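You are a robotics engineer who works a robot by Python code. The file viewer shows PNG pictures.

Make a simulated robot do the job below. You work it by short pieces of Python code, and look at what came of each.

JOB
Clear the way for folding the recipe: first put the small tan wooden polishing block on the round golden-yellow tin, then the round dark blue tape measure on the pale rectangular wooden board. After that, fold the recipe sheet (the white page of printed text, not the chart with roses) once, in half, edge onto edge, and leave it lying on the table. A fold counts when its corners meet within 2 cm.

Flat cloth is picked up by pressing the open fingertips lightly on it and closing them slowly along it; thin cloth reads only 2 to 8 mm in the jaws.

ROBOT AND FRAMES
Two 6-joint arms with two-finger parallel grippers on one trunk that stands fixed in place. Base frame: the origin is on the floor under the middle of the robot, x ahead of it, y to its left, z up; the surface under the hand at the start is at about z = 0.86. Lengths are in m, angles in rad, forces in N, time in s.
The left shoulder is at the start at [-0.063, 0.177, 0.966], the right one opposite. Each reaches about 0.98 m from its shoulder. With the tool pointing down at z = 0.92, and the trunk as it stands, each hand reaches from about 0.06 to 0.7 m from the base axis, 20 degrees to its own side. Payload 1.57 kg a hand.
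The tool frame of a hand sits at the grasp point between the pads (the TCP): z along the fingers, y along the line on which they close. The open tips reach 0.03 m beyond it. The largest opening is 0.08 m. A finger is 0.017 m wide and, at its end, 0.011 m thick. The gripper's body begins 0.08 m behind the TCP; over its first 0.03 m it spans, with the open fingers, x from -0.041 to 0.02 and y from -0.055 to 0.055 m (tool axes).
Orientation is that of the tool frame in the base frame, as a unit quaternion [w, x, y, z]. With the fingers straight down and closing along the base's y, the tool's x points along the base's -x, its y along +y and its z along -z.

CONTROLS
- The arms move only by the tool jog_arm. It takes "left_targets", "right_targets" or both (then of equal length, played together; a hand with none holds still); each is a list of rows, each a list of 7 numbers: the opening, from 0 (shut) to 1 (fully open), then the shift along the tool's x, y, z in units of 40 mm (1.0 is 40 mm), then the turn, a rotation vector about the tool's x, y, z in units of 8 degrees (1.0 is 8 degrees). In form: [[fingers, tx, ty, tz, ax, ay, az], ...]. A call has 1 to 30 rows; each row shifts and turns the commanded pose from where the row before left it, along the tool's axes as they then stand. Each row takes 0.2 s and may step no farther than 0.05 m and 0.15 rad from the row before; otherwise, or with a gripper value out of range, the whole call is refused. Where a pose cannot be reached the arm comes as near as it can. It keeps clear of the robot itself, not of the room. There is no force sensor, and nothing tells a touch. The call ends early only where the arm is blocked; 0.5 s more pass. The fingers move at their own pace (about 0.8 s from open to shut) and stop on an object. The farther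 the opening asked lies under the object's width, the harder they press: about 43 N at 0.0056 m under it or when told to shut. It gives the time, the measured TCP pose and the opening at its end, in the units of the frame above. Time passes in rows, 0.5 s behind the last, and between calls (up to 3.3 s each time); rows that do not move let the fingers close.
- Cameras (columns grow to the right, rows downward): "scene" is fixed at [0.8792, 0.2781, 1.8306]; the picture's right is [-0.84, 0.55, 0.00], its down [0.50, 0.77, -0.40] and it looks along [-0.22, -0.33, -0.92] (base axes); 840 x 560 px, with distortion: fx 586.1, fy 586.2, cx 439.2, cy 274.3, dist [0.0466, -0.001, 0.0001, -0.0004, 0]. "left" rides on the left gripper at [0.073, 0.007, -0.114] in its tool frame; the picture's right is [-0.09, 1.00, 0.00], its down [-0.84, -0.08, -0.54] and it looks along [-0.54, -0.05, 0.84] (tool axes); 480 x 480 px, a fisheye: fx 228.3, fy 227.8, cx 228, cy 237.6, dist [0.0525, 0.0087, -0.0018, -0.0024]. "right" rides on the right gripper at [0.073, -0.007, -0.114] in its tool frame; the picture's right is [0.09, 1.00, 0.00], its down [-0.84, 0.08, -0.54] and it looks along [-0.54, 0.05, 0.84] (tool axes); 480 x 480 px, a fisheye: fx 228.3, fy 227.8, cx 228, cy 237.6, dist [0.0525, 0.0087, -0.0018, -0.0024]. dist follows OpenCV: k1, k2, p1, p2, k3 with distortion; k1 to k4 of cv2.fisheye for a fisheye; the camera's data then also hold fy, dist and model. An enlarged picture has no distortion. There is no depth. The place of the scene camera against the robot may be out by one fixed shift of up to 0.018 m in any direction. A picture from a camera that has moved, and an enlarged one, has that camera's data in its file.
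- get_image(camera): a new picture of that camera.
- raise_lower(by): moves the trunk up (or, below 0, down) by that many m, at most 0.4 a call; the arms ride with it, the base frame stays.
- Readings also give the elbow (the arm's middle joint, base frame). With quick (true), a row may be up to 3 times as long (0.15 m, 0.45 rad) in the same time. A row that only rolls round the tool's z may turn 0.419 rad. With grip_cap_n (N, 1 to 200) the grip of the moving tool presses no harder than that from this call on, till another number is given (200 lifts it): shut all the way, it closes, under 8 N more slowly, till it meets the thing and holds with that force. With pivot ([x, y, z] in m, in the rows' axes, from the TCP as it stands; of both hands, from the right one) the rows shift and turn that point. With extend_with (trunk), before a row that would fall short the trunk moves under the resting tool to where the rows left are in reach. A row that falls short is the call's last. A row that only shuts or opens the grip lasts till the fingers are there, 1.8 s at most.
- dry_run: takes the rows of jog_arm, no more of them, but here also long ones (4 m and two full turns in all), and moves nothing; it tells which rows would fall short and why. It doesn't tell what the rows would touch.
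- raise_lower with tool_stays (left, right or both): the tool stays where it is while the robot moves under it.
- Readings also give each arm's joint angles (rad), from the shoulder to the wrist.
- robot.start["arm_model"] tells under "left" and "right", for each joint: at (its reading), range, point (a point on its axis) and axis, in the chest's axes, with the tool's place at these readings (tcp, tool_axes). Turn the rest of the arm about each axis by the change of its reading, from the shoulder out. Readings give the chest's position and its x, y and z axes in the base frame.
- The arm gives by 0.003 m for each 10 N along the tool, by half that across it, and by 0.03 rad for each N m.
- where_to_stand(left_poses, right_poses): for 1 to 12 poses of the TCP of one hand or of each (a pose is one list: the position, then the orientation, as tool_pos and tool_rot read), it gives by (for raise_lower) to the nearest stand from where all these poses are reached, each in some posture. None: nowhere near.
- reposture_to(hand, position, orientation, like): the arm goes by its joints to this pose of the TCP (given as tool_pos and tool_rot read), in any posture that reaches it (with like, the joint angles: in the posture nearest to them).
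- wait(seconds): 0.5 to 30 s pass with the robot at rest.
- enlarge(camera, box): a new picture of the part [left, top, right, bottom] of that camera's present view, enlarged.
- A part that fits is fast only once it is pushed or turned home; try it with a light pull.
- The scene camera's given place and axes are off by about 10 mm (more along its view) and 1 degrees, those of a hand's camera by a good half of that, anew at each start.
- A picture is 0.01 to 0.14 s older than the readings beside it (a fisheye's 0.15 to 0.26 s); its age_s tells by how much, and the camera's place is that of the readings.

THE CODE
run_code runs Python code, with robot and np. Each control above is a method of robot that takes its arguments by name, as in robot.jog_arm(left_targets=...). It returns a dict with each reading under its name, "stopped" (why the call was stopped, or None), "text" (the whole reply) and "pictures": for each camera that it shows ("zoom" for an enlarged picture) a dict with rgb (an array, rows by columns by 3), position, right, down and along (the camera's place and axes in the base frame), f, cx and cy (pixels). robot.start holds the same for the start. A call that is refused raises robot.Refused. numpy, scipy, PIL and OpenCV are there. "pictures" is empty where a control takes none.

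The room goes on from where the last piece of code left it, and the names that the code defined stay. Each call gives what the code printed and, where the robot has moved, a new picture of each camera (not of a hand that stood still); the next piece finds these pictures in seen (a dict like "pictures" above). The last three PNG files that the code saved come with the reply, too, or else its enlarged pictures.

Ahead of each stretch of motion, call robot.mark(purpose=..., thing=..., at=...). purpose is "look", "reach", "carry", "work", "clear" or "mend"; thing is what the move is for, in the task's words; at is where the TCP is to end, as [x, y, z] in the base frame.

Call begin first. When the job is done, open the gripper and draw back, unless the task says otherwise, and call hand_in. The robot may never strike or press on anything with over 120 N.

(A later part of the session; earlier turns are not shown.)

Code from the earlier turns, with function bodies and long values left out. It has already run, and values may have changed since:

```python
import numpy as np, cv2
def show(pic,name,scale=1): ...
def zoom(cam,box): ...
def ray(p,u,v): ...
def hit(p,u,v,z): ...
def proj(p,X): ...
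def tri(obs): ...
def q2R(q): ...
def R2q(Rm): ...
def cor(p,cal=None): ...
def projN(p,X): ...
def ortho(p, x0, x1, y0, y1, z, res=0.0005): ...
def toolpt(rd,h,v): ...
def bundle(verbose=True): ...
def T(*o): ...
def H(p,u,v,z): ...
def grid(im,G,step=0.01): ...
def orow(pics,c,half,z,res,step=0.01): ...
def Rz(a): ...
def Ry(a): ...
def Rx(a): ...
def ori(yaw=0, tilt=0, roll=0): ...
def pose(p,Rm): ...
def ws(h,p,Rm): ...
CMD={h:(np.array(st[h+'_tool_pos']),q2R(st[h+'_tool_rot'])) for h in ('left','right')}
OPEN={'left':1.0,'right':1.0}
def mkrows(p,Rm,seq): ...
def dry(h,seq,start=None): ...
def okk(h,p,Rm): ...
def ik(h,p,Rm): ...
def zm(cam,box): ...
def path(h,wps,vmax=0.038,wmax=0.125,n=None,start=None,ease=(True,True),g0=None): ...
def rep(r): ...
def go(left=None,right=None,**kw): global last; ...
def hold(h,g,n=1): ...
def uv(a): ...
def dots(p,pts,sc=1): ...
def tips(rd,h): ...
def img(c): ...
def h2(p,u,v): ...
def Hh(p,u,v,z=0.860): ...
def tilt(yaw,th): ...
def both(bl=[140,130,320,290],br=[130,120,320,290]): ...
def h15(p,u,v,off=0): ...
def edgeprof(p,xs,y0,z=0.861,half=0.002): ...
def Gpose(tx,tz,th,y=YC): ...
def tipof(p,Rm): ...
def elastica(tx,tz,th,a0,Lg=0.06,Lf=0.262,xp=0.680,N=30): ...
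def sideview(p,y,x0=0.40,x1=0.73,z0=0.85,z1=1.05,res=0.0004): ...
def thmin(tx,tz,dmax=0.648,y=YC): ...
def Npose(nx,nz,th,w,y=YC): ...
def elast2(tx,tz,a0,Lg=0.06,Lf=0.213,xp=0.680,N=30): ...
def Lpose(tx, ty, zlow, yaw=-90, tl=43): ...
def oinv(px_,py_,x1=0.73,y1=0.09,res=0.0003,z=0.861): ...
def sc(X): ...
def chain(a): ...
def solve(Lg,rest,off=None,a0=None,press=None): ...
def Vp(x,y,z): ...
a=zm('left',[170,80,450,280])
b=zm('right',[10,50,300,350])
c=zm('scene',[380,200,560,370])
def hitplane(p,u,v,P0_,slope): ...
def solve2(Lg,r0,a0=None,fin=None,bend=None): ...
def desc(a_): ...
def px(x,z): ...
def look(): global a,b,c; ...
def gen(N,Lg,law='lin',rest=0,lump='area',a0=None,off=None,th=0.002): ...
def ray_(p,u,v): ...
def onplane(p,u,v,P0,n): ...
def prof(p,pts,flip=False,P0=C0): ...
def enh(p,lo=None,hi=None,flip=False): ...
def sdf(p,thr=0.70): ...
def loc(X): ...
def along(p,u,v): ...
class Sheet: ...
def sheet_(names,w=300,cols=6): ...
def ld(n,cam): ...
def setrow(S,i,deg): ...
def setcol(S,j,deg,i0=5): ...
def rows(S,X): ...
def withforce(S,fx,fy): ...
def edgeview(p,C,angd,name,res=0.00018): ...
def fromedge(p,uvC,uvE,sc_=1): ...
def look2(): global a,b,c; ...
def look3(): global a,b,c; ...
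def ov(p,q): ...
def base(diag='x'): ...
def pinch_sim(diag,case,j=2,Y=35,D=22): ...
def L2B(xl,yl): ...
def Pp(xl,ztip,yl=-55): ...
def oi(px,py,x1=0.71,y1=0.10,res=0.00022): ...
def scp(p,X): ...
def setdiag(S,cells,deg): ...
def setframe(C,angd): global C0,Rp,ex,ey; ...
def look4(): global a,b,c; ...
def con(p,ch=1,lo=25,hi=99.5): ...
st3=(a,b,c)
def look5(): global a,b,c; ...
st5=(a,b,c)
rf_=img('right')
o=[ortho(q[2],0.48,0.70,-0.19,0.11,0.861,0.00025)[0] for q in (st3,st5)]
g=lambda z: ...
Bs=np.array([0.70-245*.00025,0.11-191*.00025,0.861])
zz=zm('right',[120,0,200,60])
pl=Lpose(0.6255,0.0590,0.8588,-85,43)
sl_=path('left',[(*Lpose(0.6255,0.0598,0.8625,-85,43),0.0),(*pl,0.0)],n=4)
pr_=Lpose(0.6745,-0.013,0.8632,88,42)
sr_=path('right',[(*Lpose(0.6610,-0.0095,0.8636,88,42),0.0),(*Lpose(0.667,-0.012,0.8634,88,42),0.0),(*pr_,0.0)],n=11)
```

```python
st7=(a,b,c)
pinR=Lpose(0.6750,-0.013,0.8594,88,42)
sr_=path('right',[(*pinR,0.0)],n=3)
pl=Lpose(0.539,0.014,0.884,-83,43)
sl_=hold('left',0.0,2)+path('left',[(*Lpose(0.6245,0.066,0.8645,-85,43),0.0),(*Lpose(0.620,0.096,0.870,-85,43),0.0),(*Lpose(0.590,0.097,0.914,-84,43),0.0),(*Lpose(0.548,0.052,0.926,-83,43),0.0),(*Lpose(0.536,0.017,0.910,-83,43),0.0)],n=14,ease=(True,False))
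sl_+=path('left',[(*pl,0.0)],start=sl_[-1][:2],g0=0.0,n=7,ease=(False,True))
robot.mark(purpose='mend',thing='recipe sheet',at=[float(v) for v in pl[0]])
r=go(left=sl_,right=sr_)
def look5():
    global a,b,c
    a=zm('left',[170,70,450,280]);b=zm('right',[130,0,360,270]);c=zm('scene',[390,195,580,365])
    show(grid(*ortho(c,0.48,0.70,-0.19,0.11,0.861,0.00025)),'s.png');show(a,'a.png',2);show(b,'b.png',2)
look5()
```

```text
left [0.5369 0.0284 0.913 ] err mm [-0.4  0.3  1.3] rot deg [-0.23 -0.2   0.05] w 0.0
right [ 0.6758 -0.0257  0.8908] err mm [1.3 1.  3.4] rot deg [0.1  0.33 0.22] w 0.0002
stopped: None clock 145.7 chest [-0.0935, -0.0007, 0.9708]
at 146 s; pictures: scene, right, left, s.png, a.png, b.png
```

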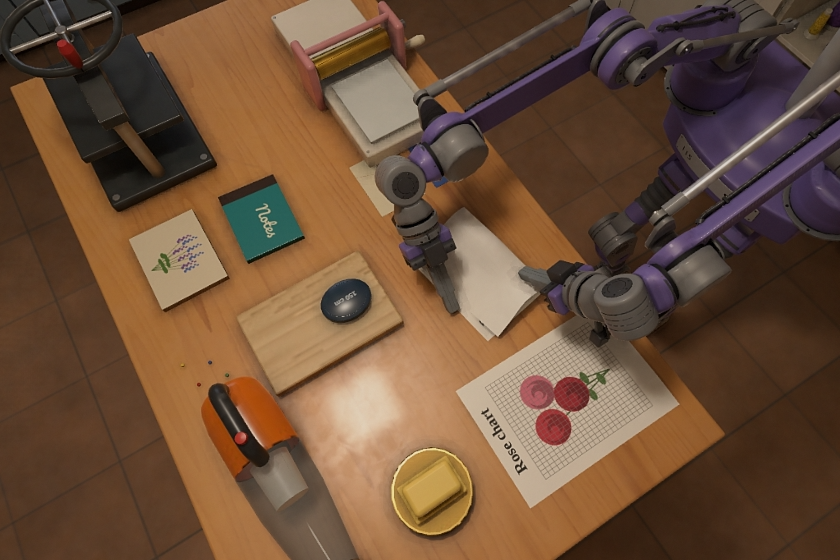

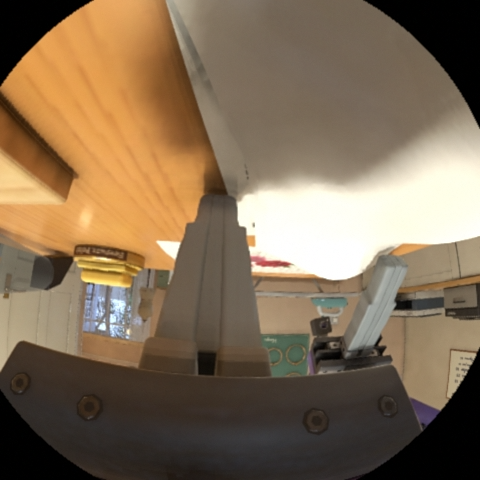

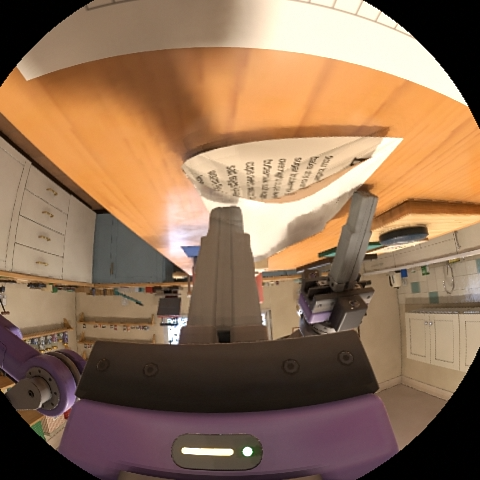

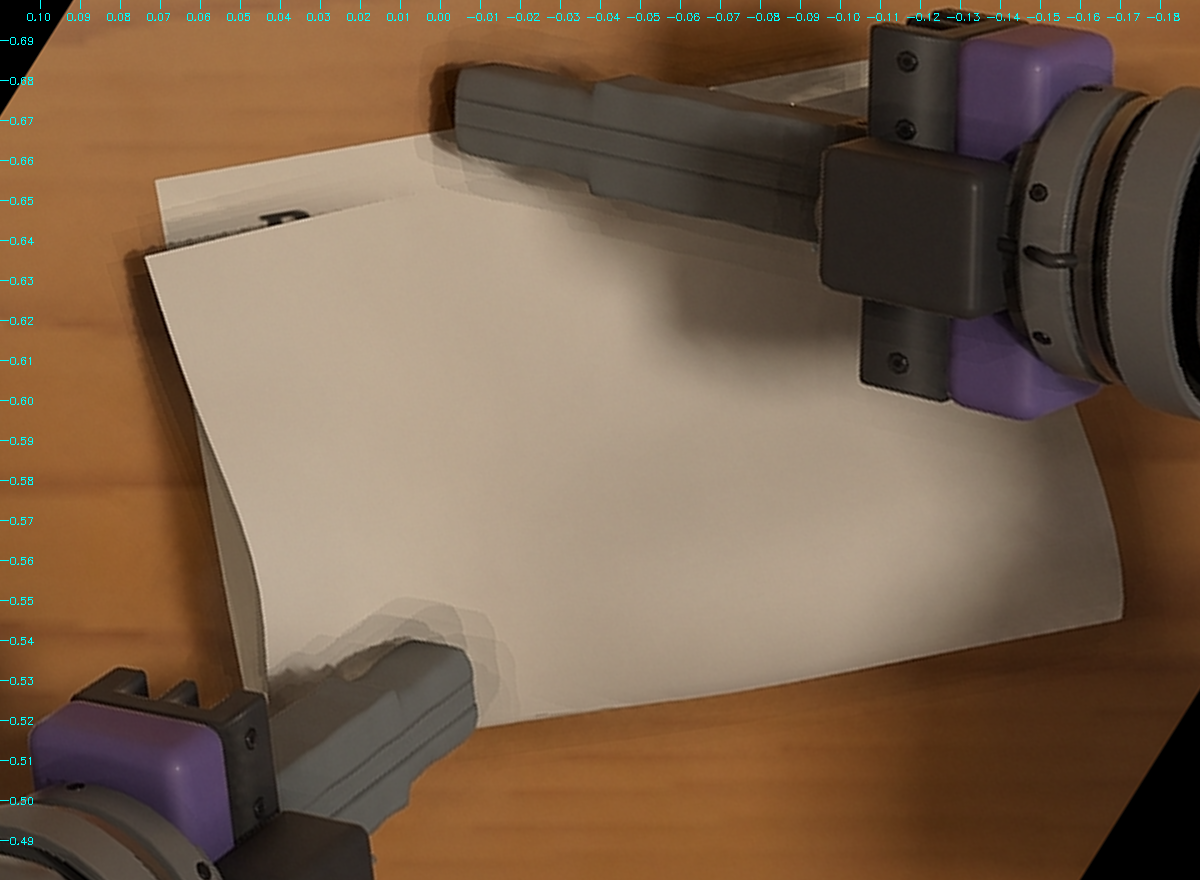

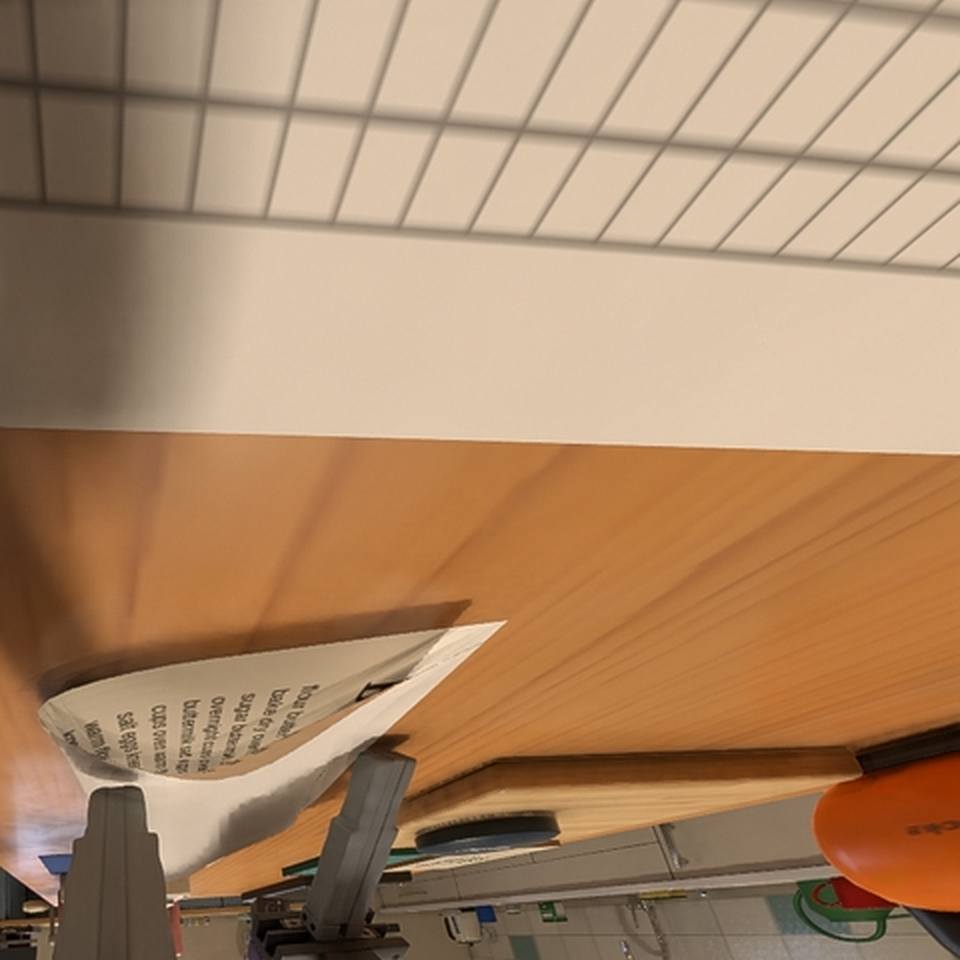

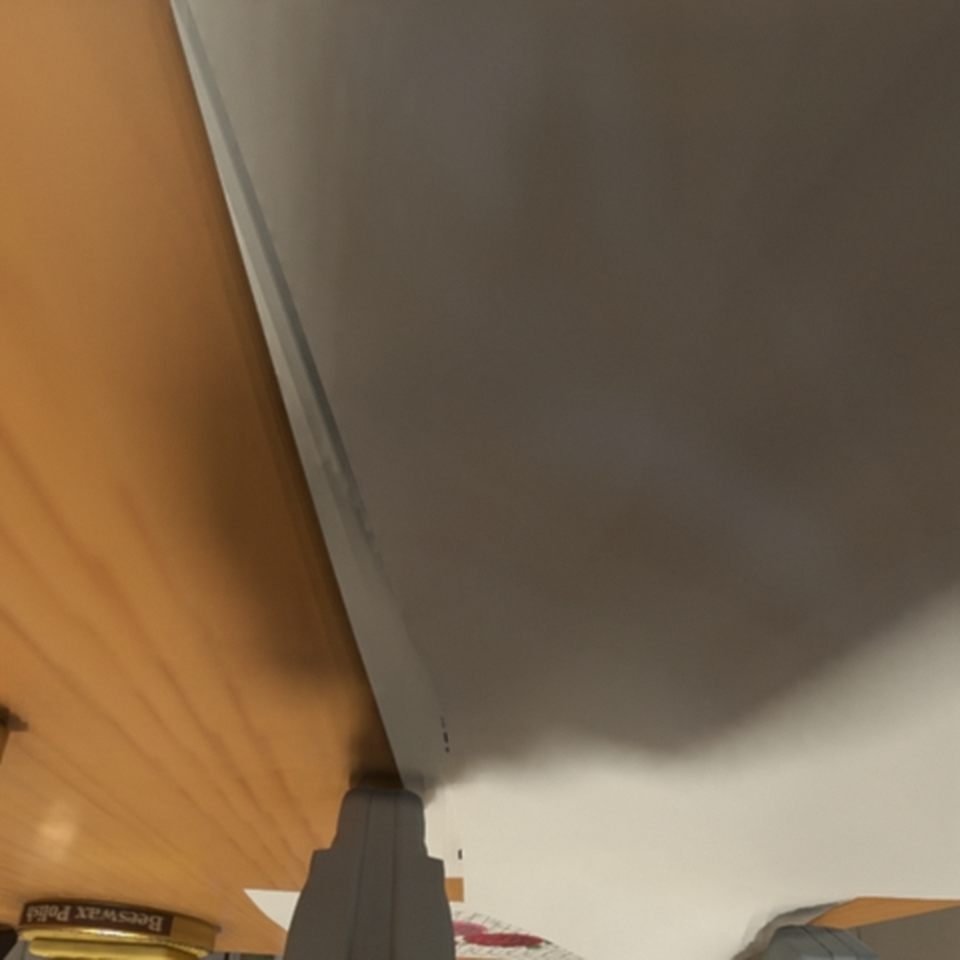

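```python
st8=(a,b,c)
e1=zm('right',[195,105,285,195]);e2=zm('left',[320,125,410,200]);e3=zm('right',[160,20,260,130])
def con2(p,lo,hi):
    g=cv2.GaussianBlur(np.asarray(p['rgb']).astype(np.float32).mean(2),(0,0),0.8);l,h=np.percentile(g,[lo,hi]);return np.clip((g-l)/(h-l)*255,0,255).astype(np.uint8)
show(np.hstack([e1['rgb'],np.dstack([con2(e1,5,80)]*3)]),'a.png',2);show(np.asarray(e2['rgb'])[::-1],'b.png',2);show(np.hstack([e3['rgb'],np.dstack([con2(e3,2,98)]*3)]),'c.png',2)
```

```text
at 146 s; pictures: a.png, b.png, c.png
```

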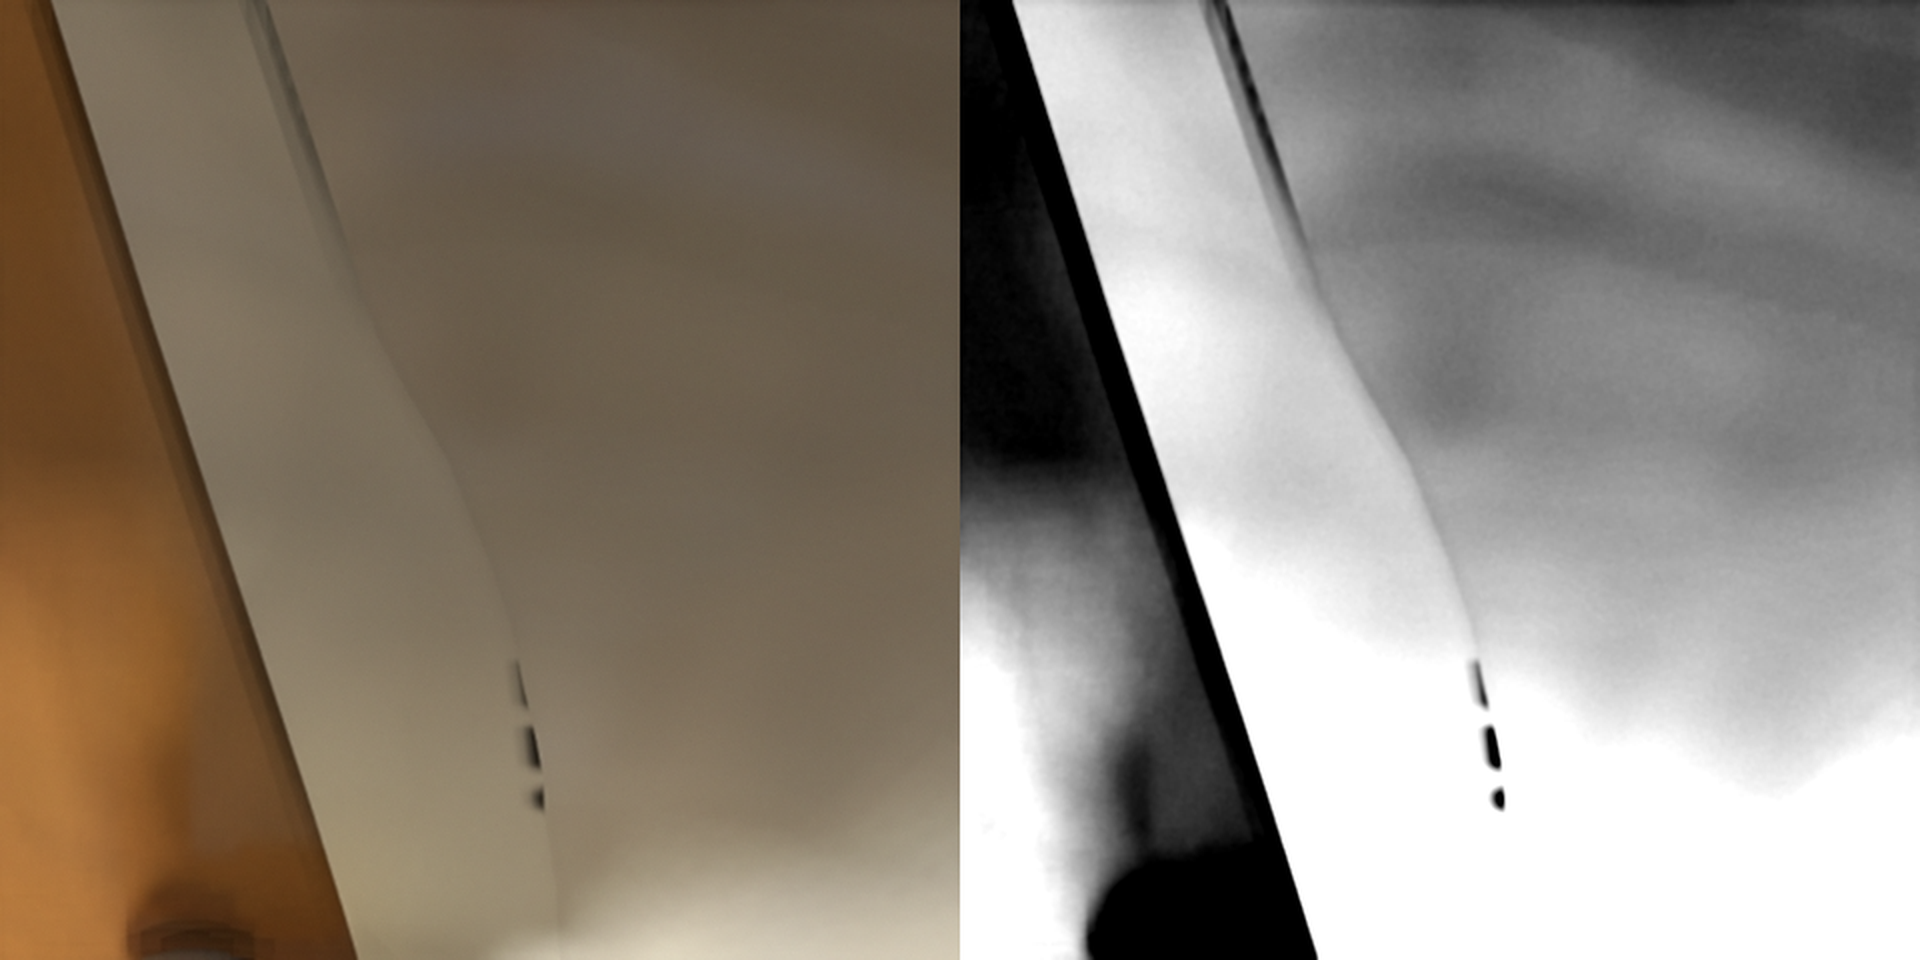

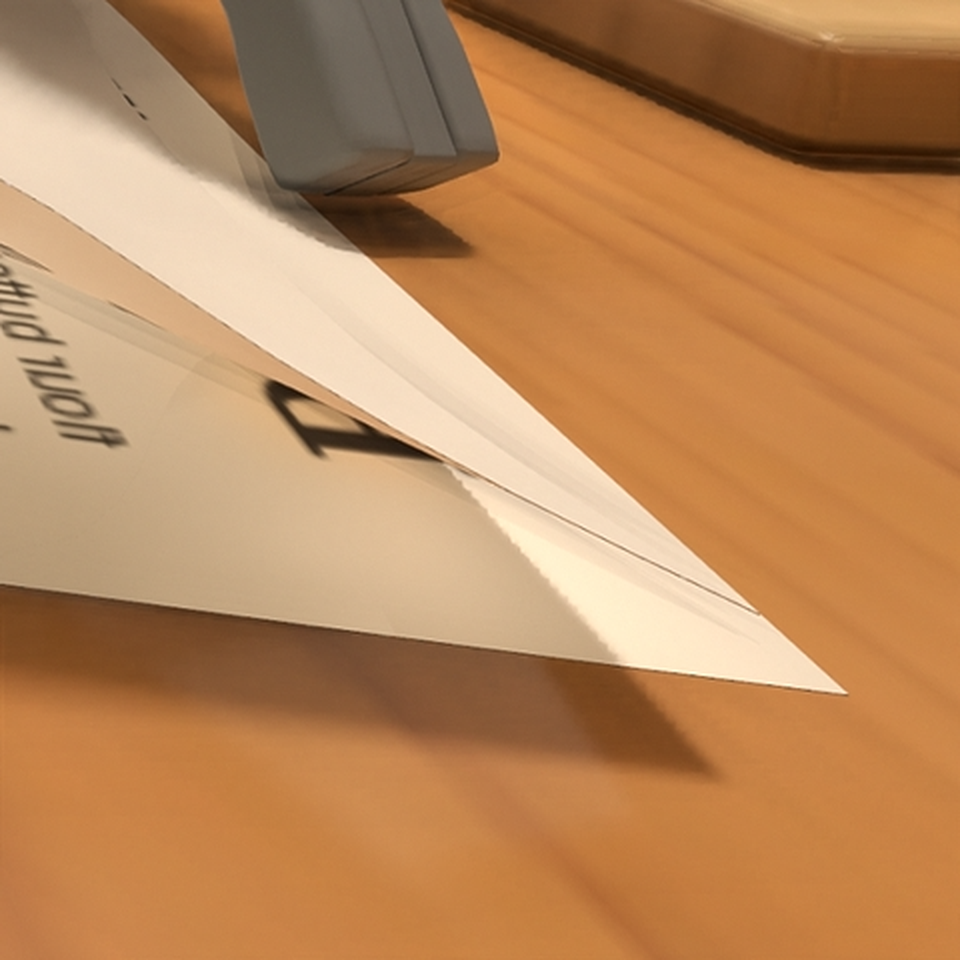

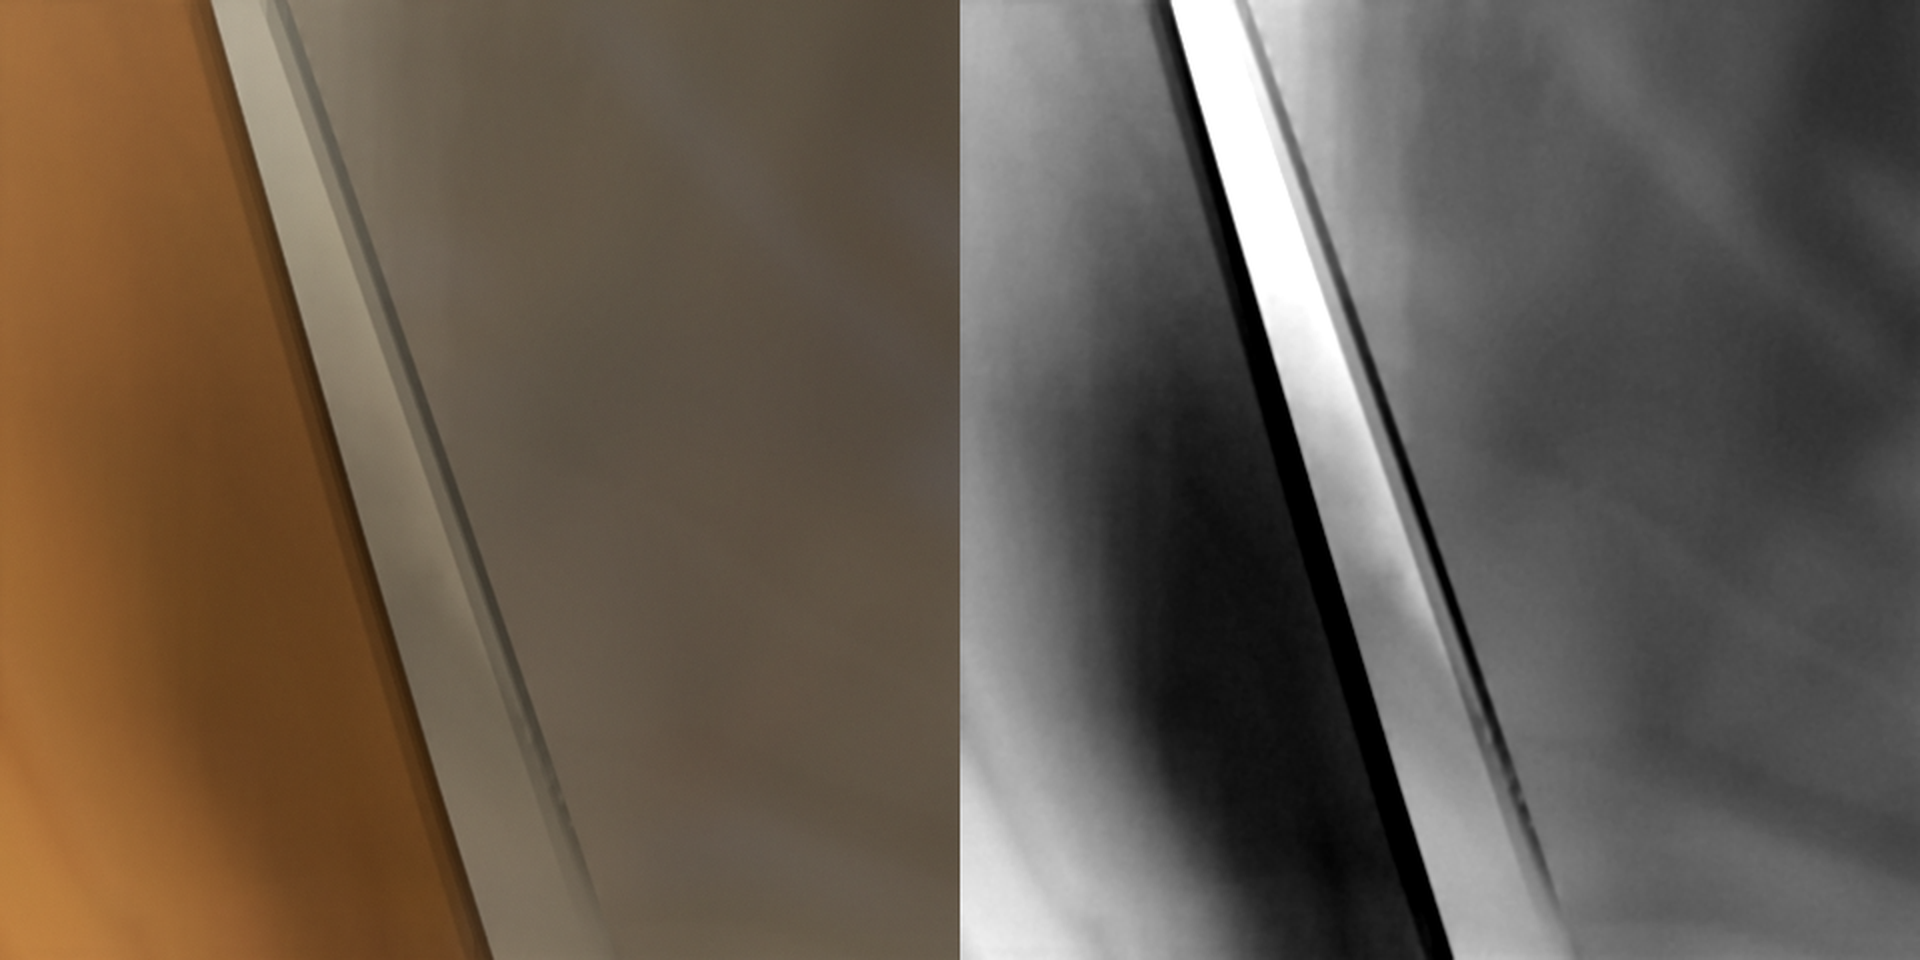

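```python
pl=Lpose(0.597,0.054,0.8598,-82,43)
sl_=path('left',[(*Lpose(0.540,0.019,0.914,-83,43),0.0),(*Lpose(0.560,0.072,0.924,-83,43),0.0),(*Lpose(0.588,0.093,0.897,-82,43),0.0),(*Lpose(0.593,0.088,0.868,-82,43),0.0),(*Lpose(0.5965,0.058,0.8645,-82,43),0.0),(*pl,0.0)],n=18)
pr_=Lpose(0.651,-0.006,0.8675,88,42)
sr_=hold('right',0.0,18)+path('right',[(*Lpose(0.6740,-0.012,0.8630,88,42),0.0),(*Lpose(0.6670,-0.006,0.8630,88,42),0.0),(*Lpose(0.659,-0.006,0.8635,88,42),0.0),(*pr_,0.0)],n=11)
robot.mark(purpose='mend',thing='recipe sheet',at=[float(v) for v in pr_[0]])
r=go(left=sl_,right=sr_)
def look5():
    global a,b,c
    a=zm('left',[100,110,360,300]);b=zm('right',[140,60,310,230]);c=zm('scene',[390,195,580,365])
    show(grid(*ortho(c,0.48,0.70,-0.19,0.11,0.861,0.00025)),'s.png');show(a,'a.png',2);show(b,'b.png',2)
look5()
```

```text
left [0.5959 0.0688 0.8882] err mm [0.9 0.7 0.7] rot deg [ 0.01 -0.42  0.01] w 0.0
right [ 0.6504 -0.0198  0.8959] err mm [-0.1 -0.1  0.4] rot deg [-0.05  0.13  0.31] w 0.0002
stopped: None clock 151.7 chest [-0.0935, -0.0007, 0.9708]
at 152 s; pictures: scene, right, left, s.png, a.png, b.png
```

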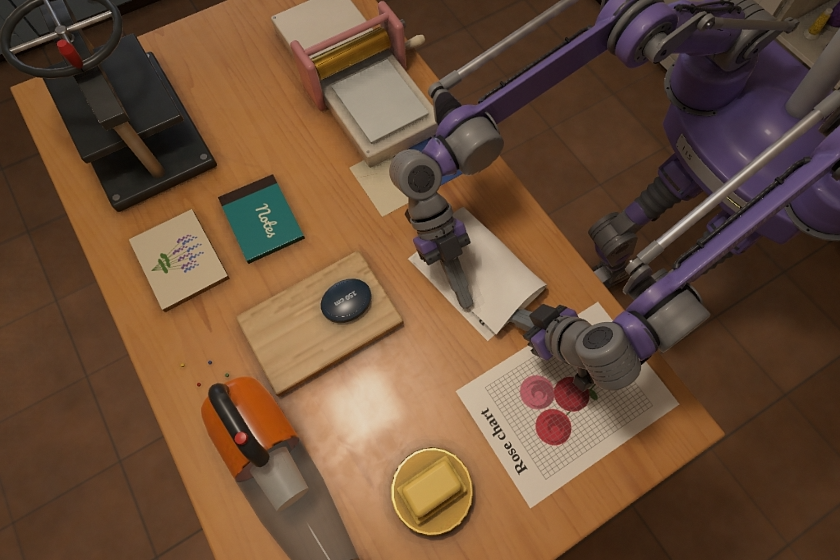

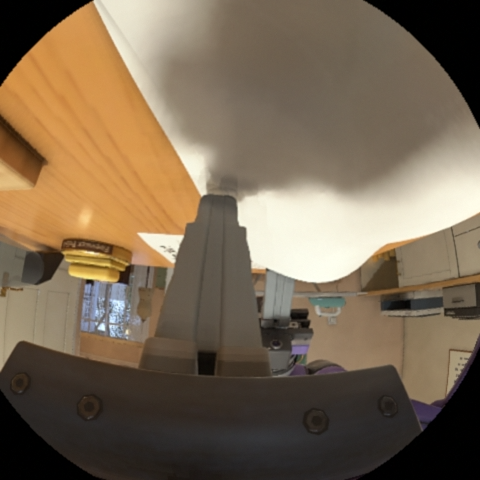

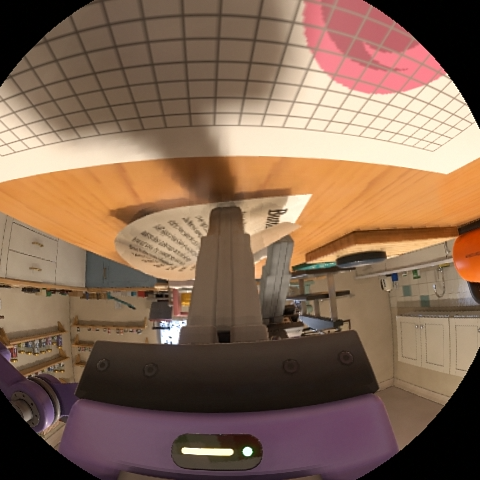

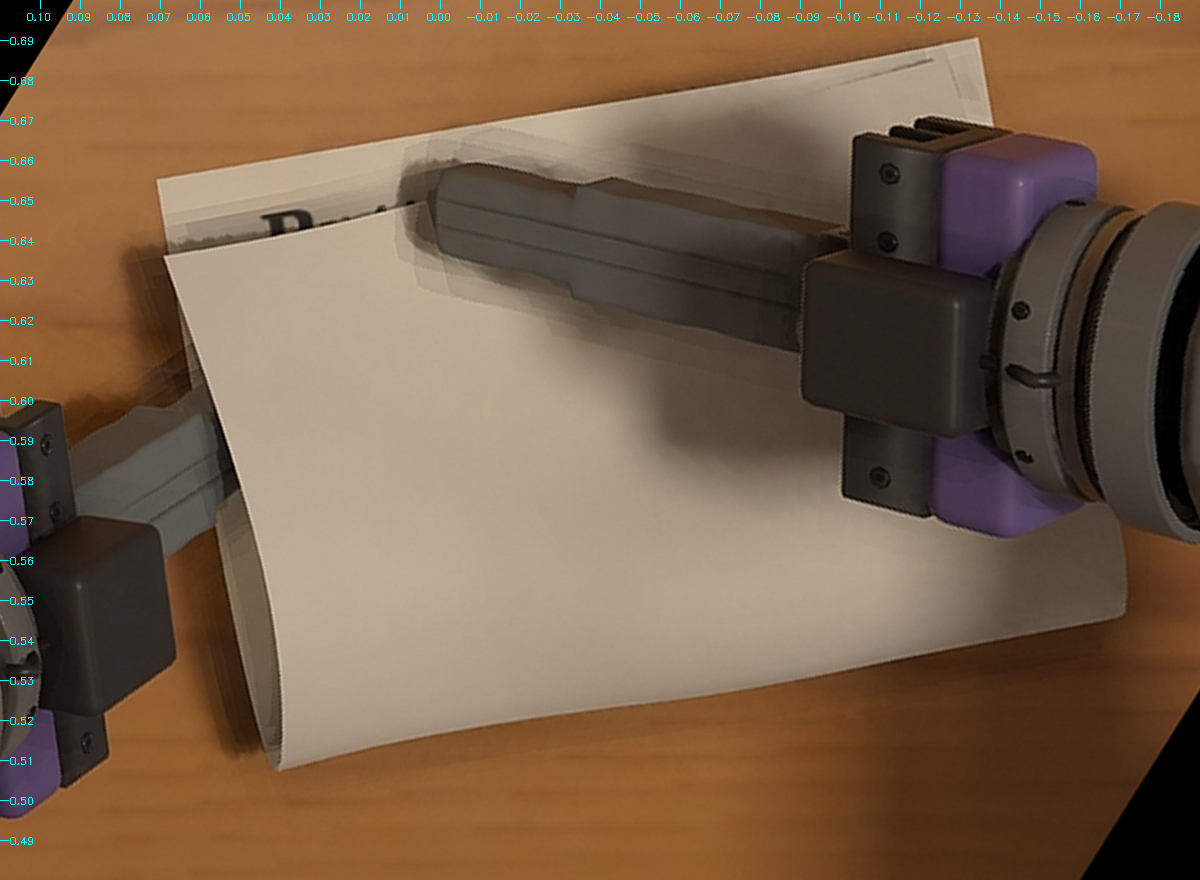

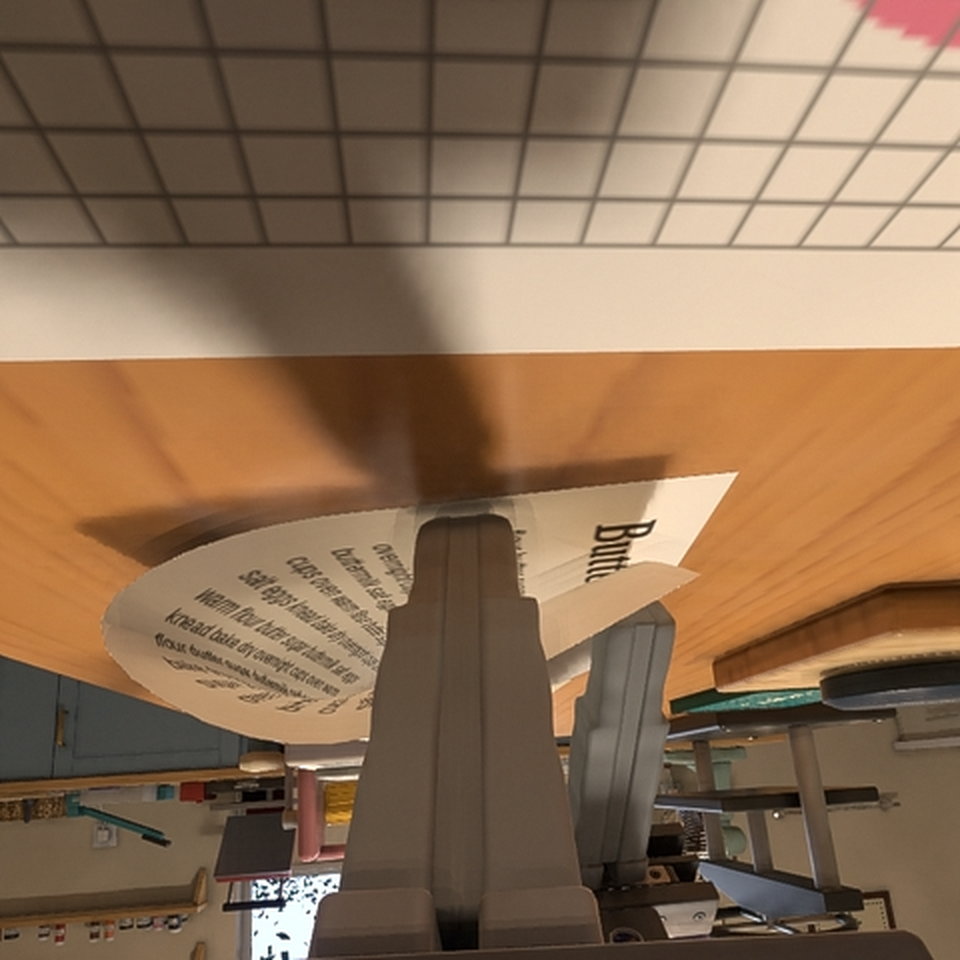

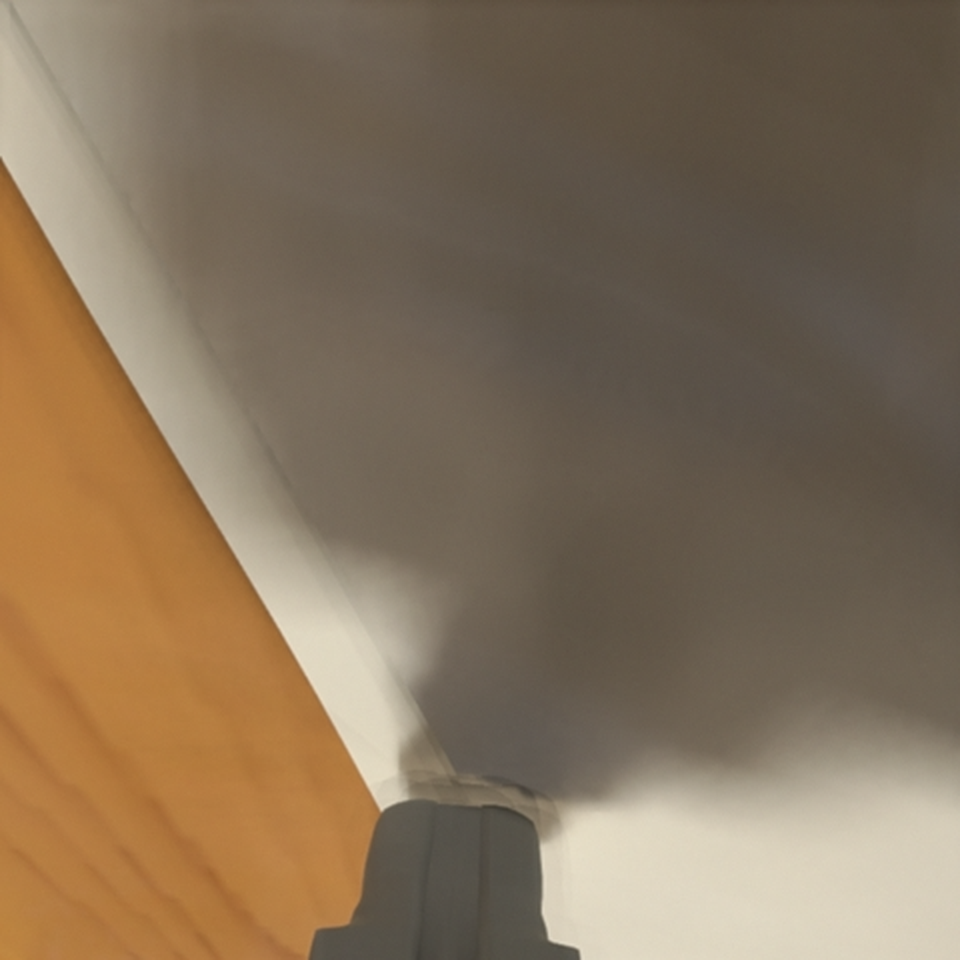

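```python
print(CMD, OPEN)
look5()
```

```text
{'left': (array([0.595 , 0.0681, 0.8875]), array([[-0.1018,  0.9903,  0.0949],
       [ 0.7242,  0.1392, -0.6754],
       [-0.682 , -0.    , -0.7314]])), 'right': (array([ 0.6505, -0.0197,  0.8955]), array([[-0.0259, -0.9994,  0.0234],
       [-0.7427,  0.0349,  0.6687],
       [-0.6691,  0.    , -0.7431]]))} {'left': 0.0, 'right': 0.0}
at 152 s; pictures: s.png, a.png, b.png
```

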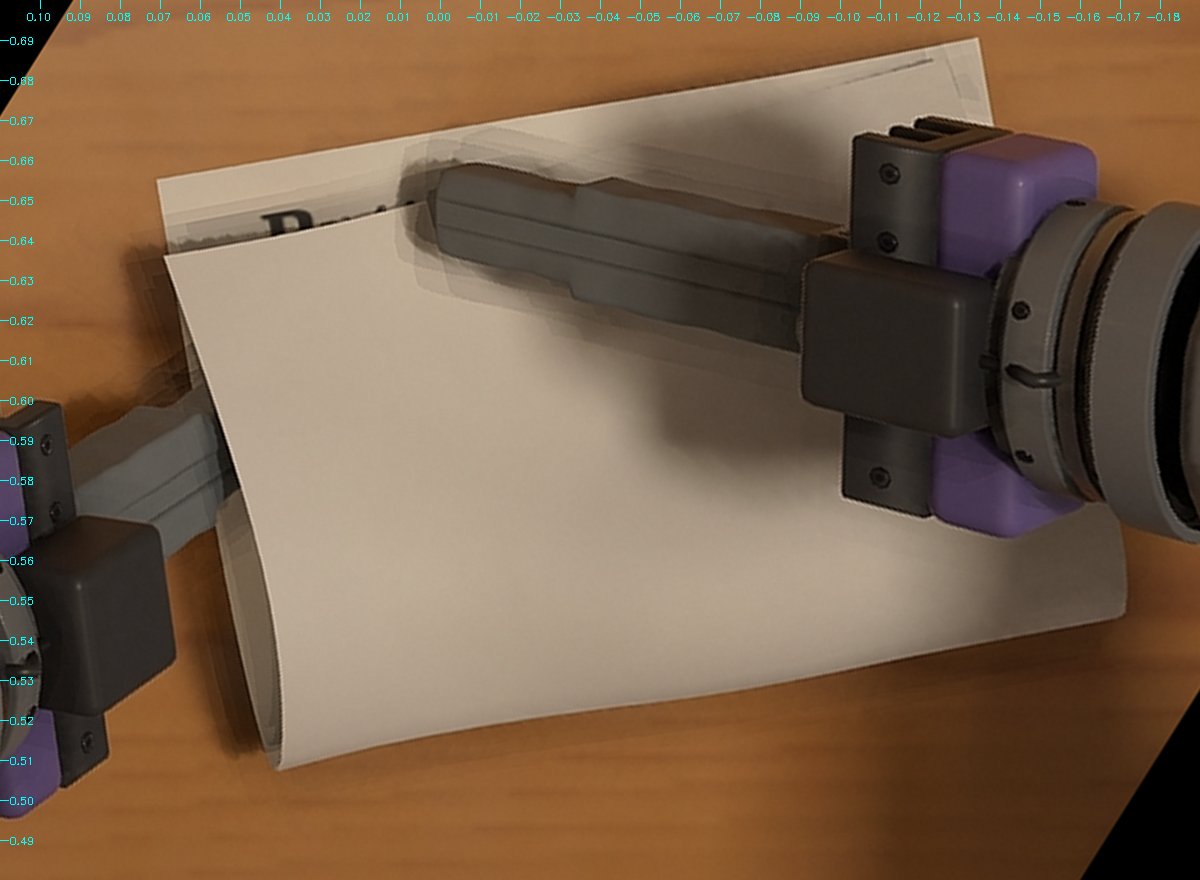

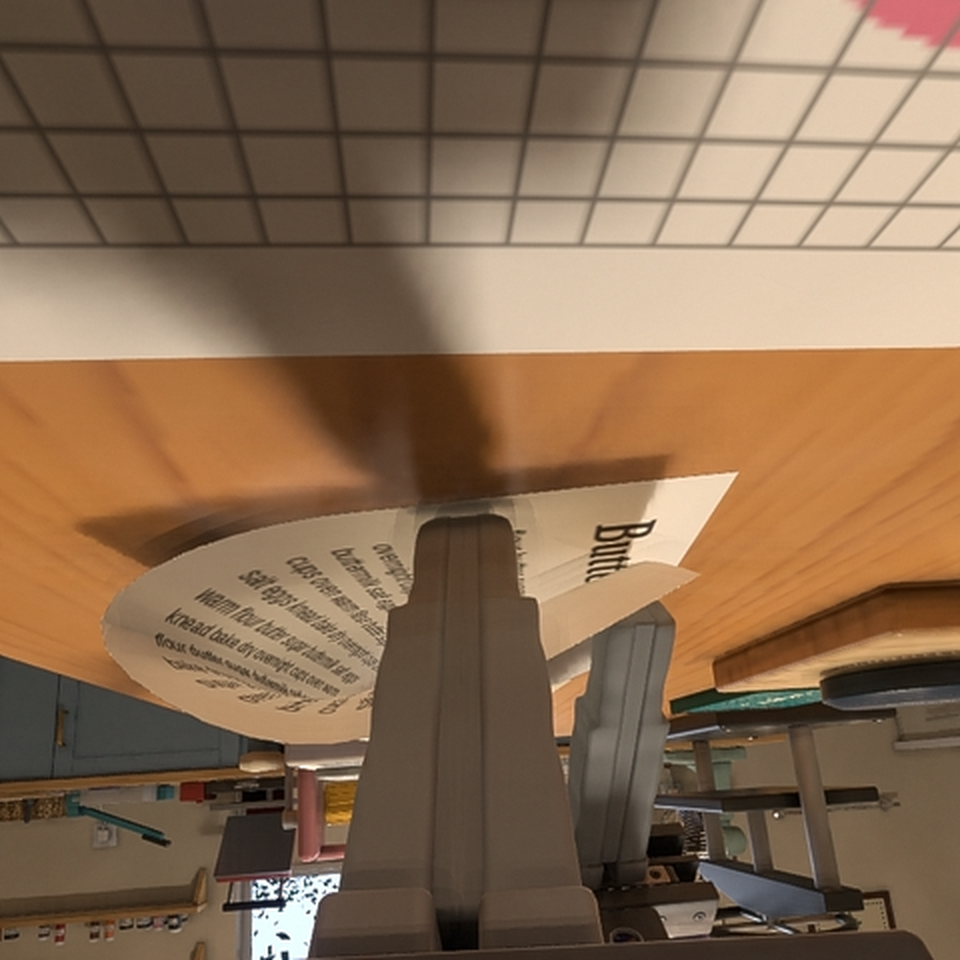

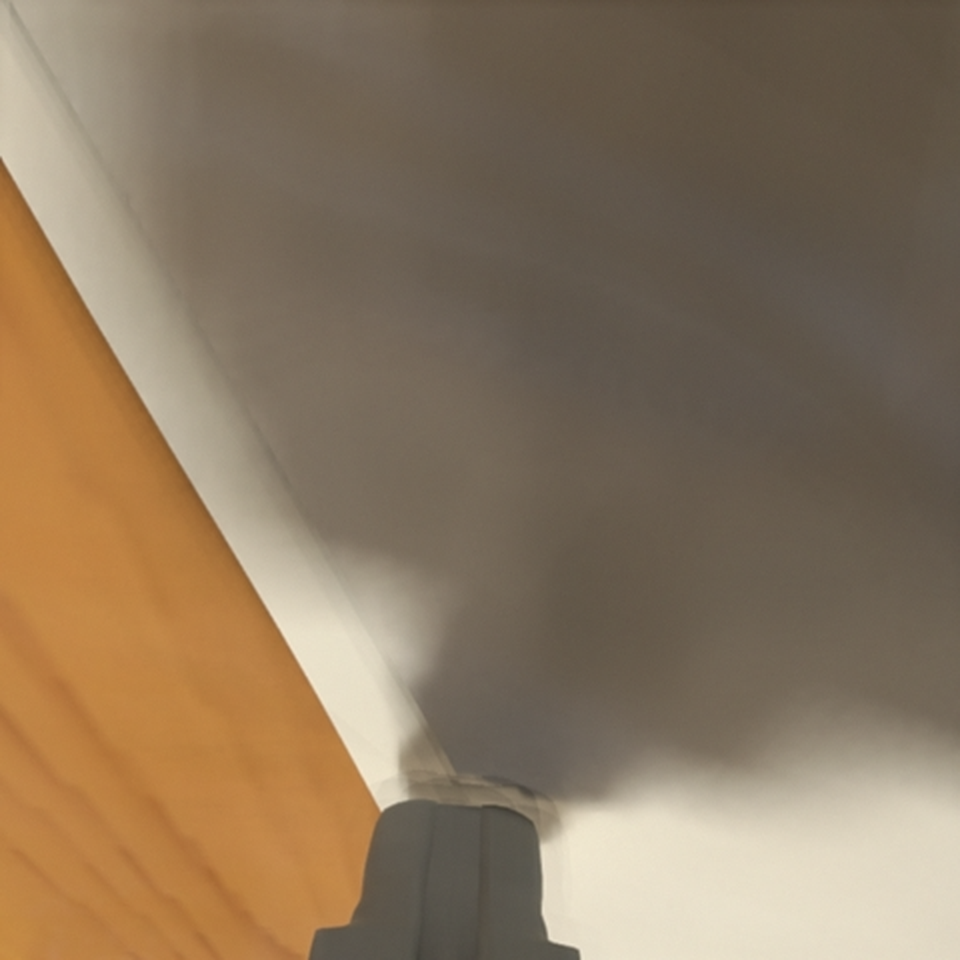

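```python
p,R=Lpose(0.655,-0.035,0.900,88,42)
robot.mark(purpose='mend',thing='recipe sheet',at=p.tolist())
p1,_=Lpose(0.652,-0.010,0.880,88,42)
go(right=path('right',[(p1,R,0),(p,R,0)],n=5))
look5()
```

```text
left [0.5959 0.0688 0.8882] err mm [0.9 0.7 0.7] rot deg [ 0.01 -0.42  0.01] w 0.0
right [ 0.6563 -0.0473  0.9276] err mm [ 1.8  1.4 -0.4] rot deg [-0.05  0.13  0.31] w 0.0002
stopped: None clock 153.1 chest [-0.0934, -0.0007, 0.9708]
at 153 s; pictures: scene, right, s.png, a.png, b.png
```

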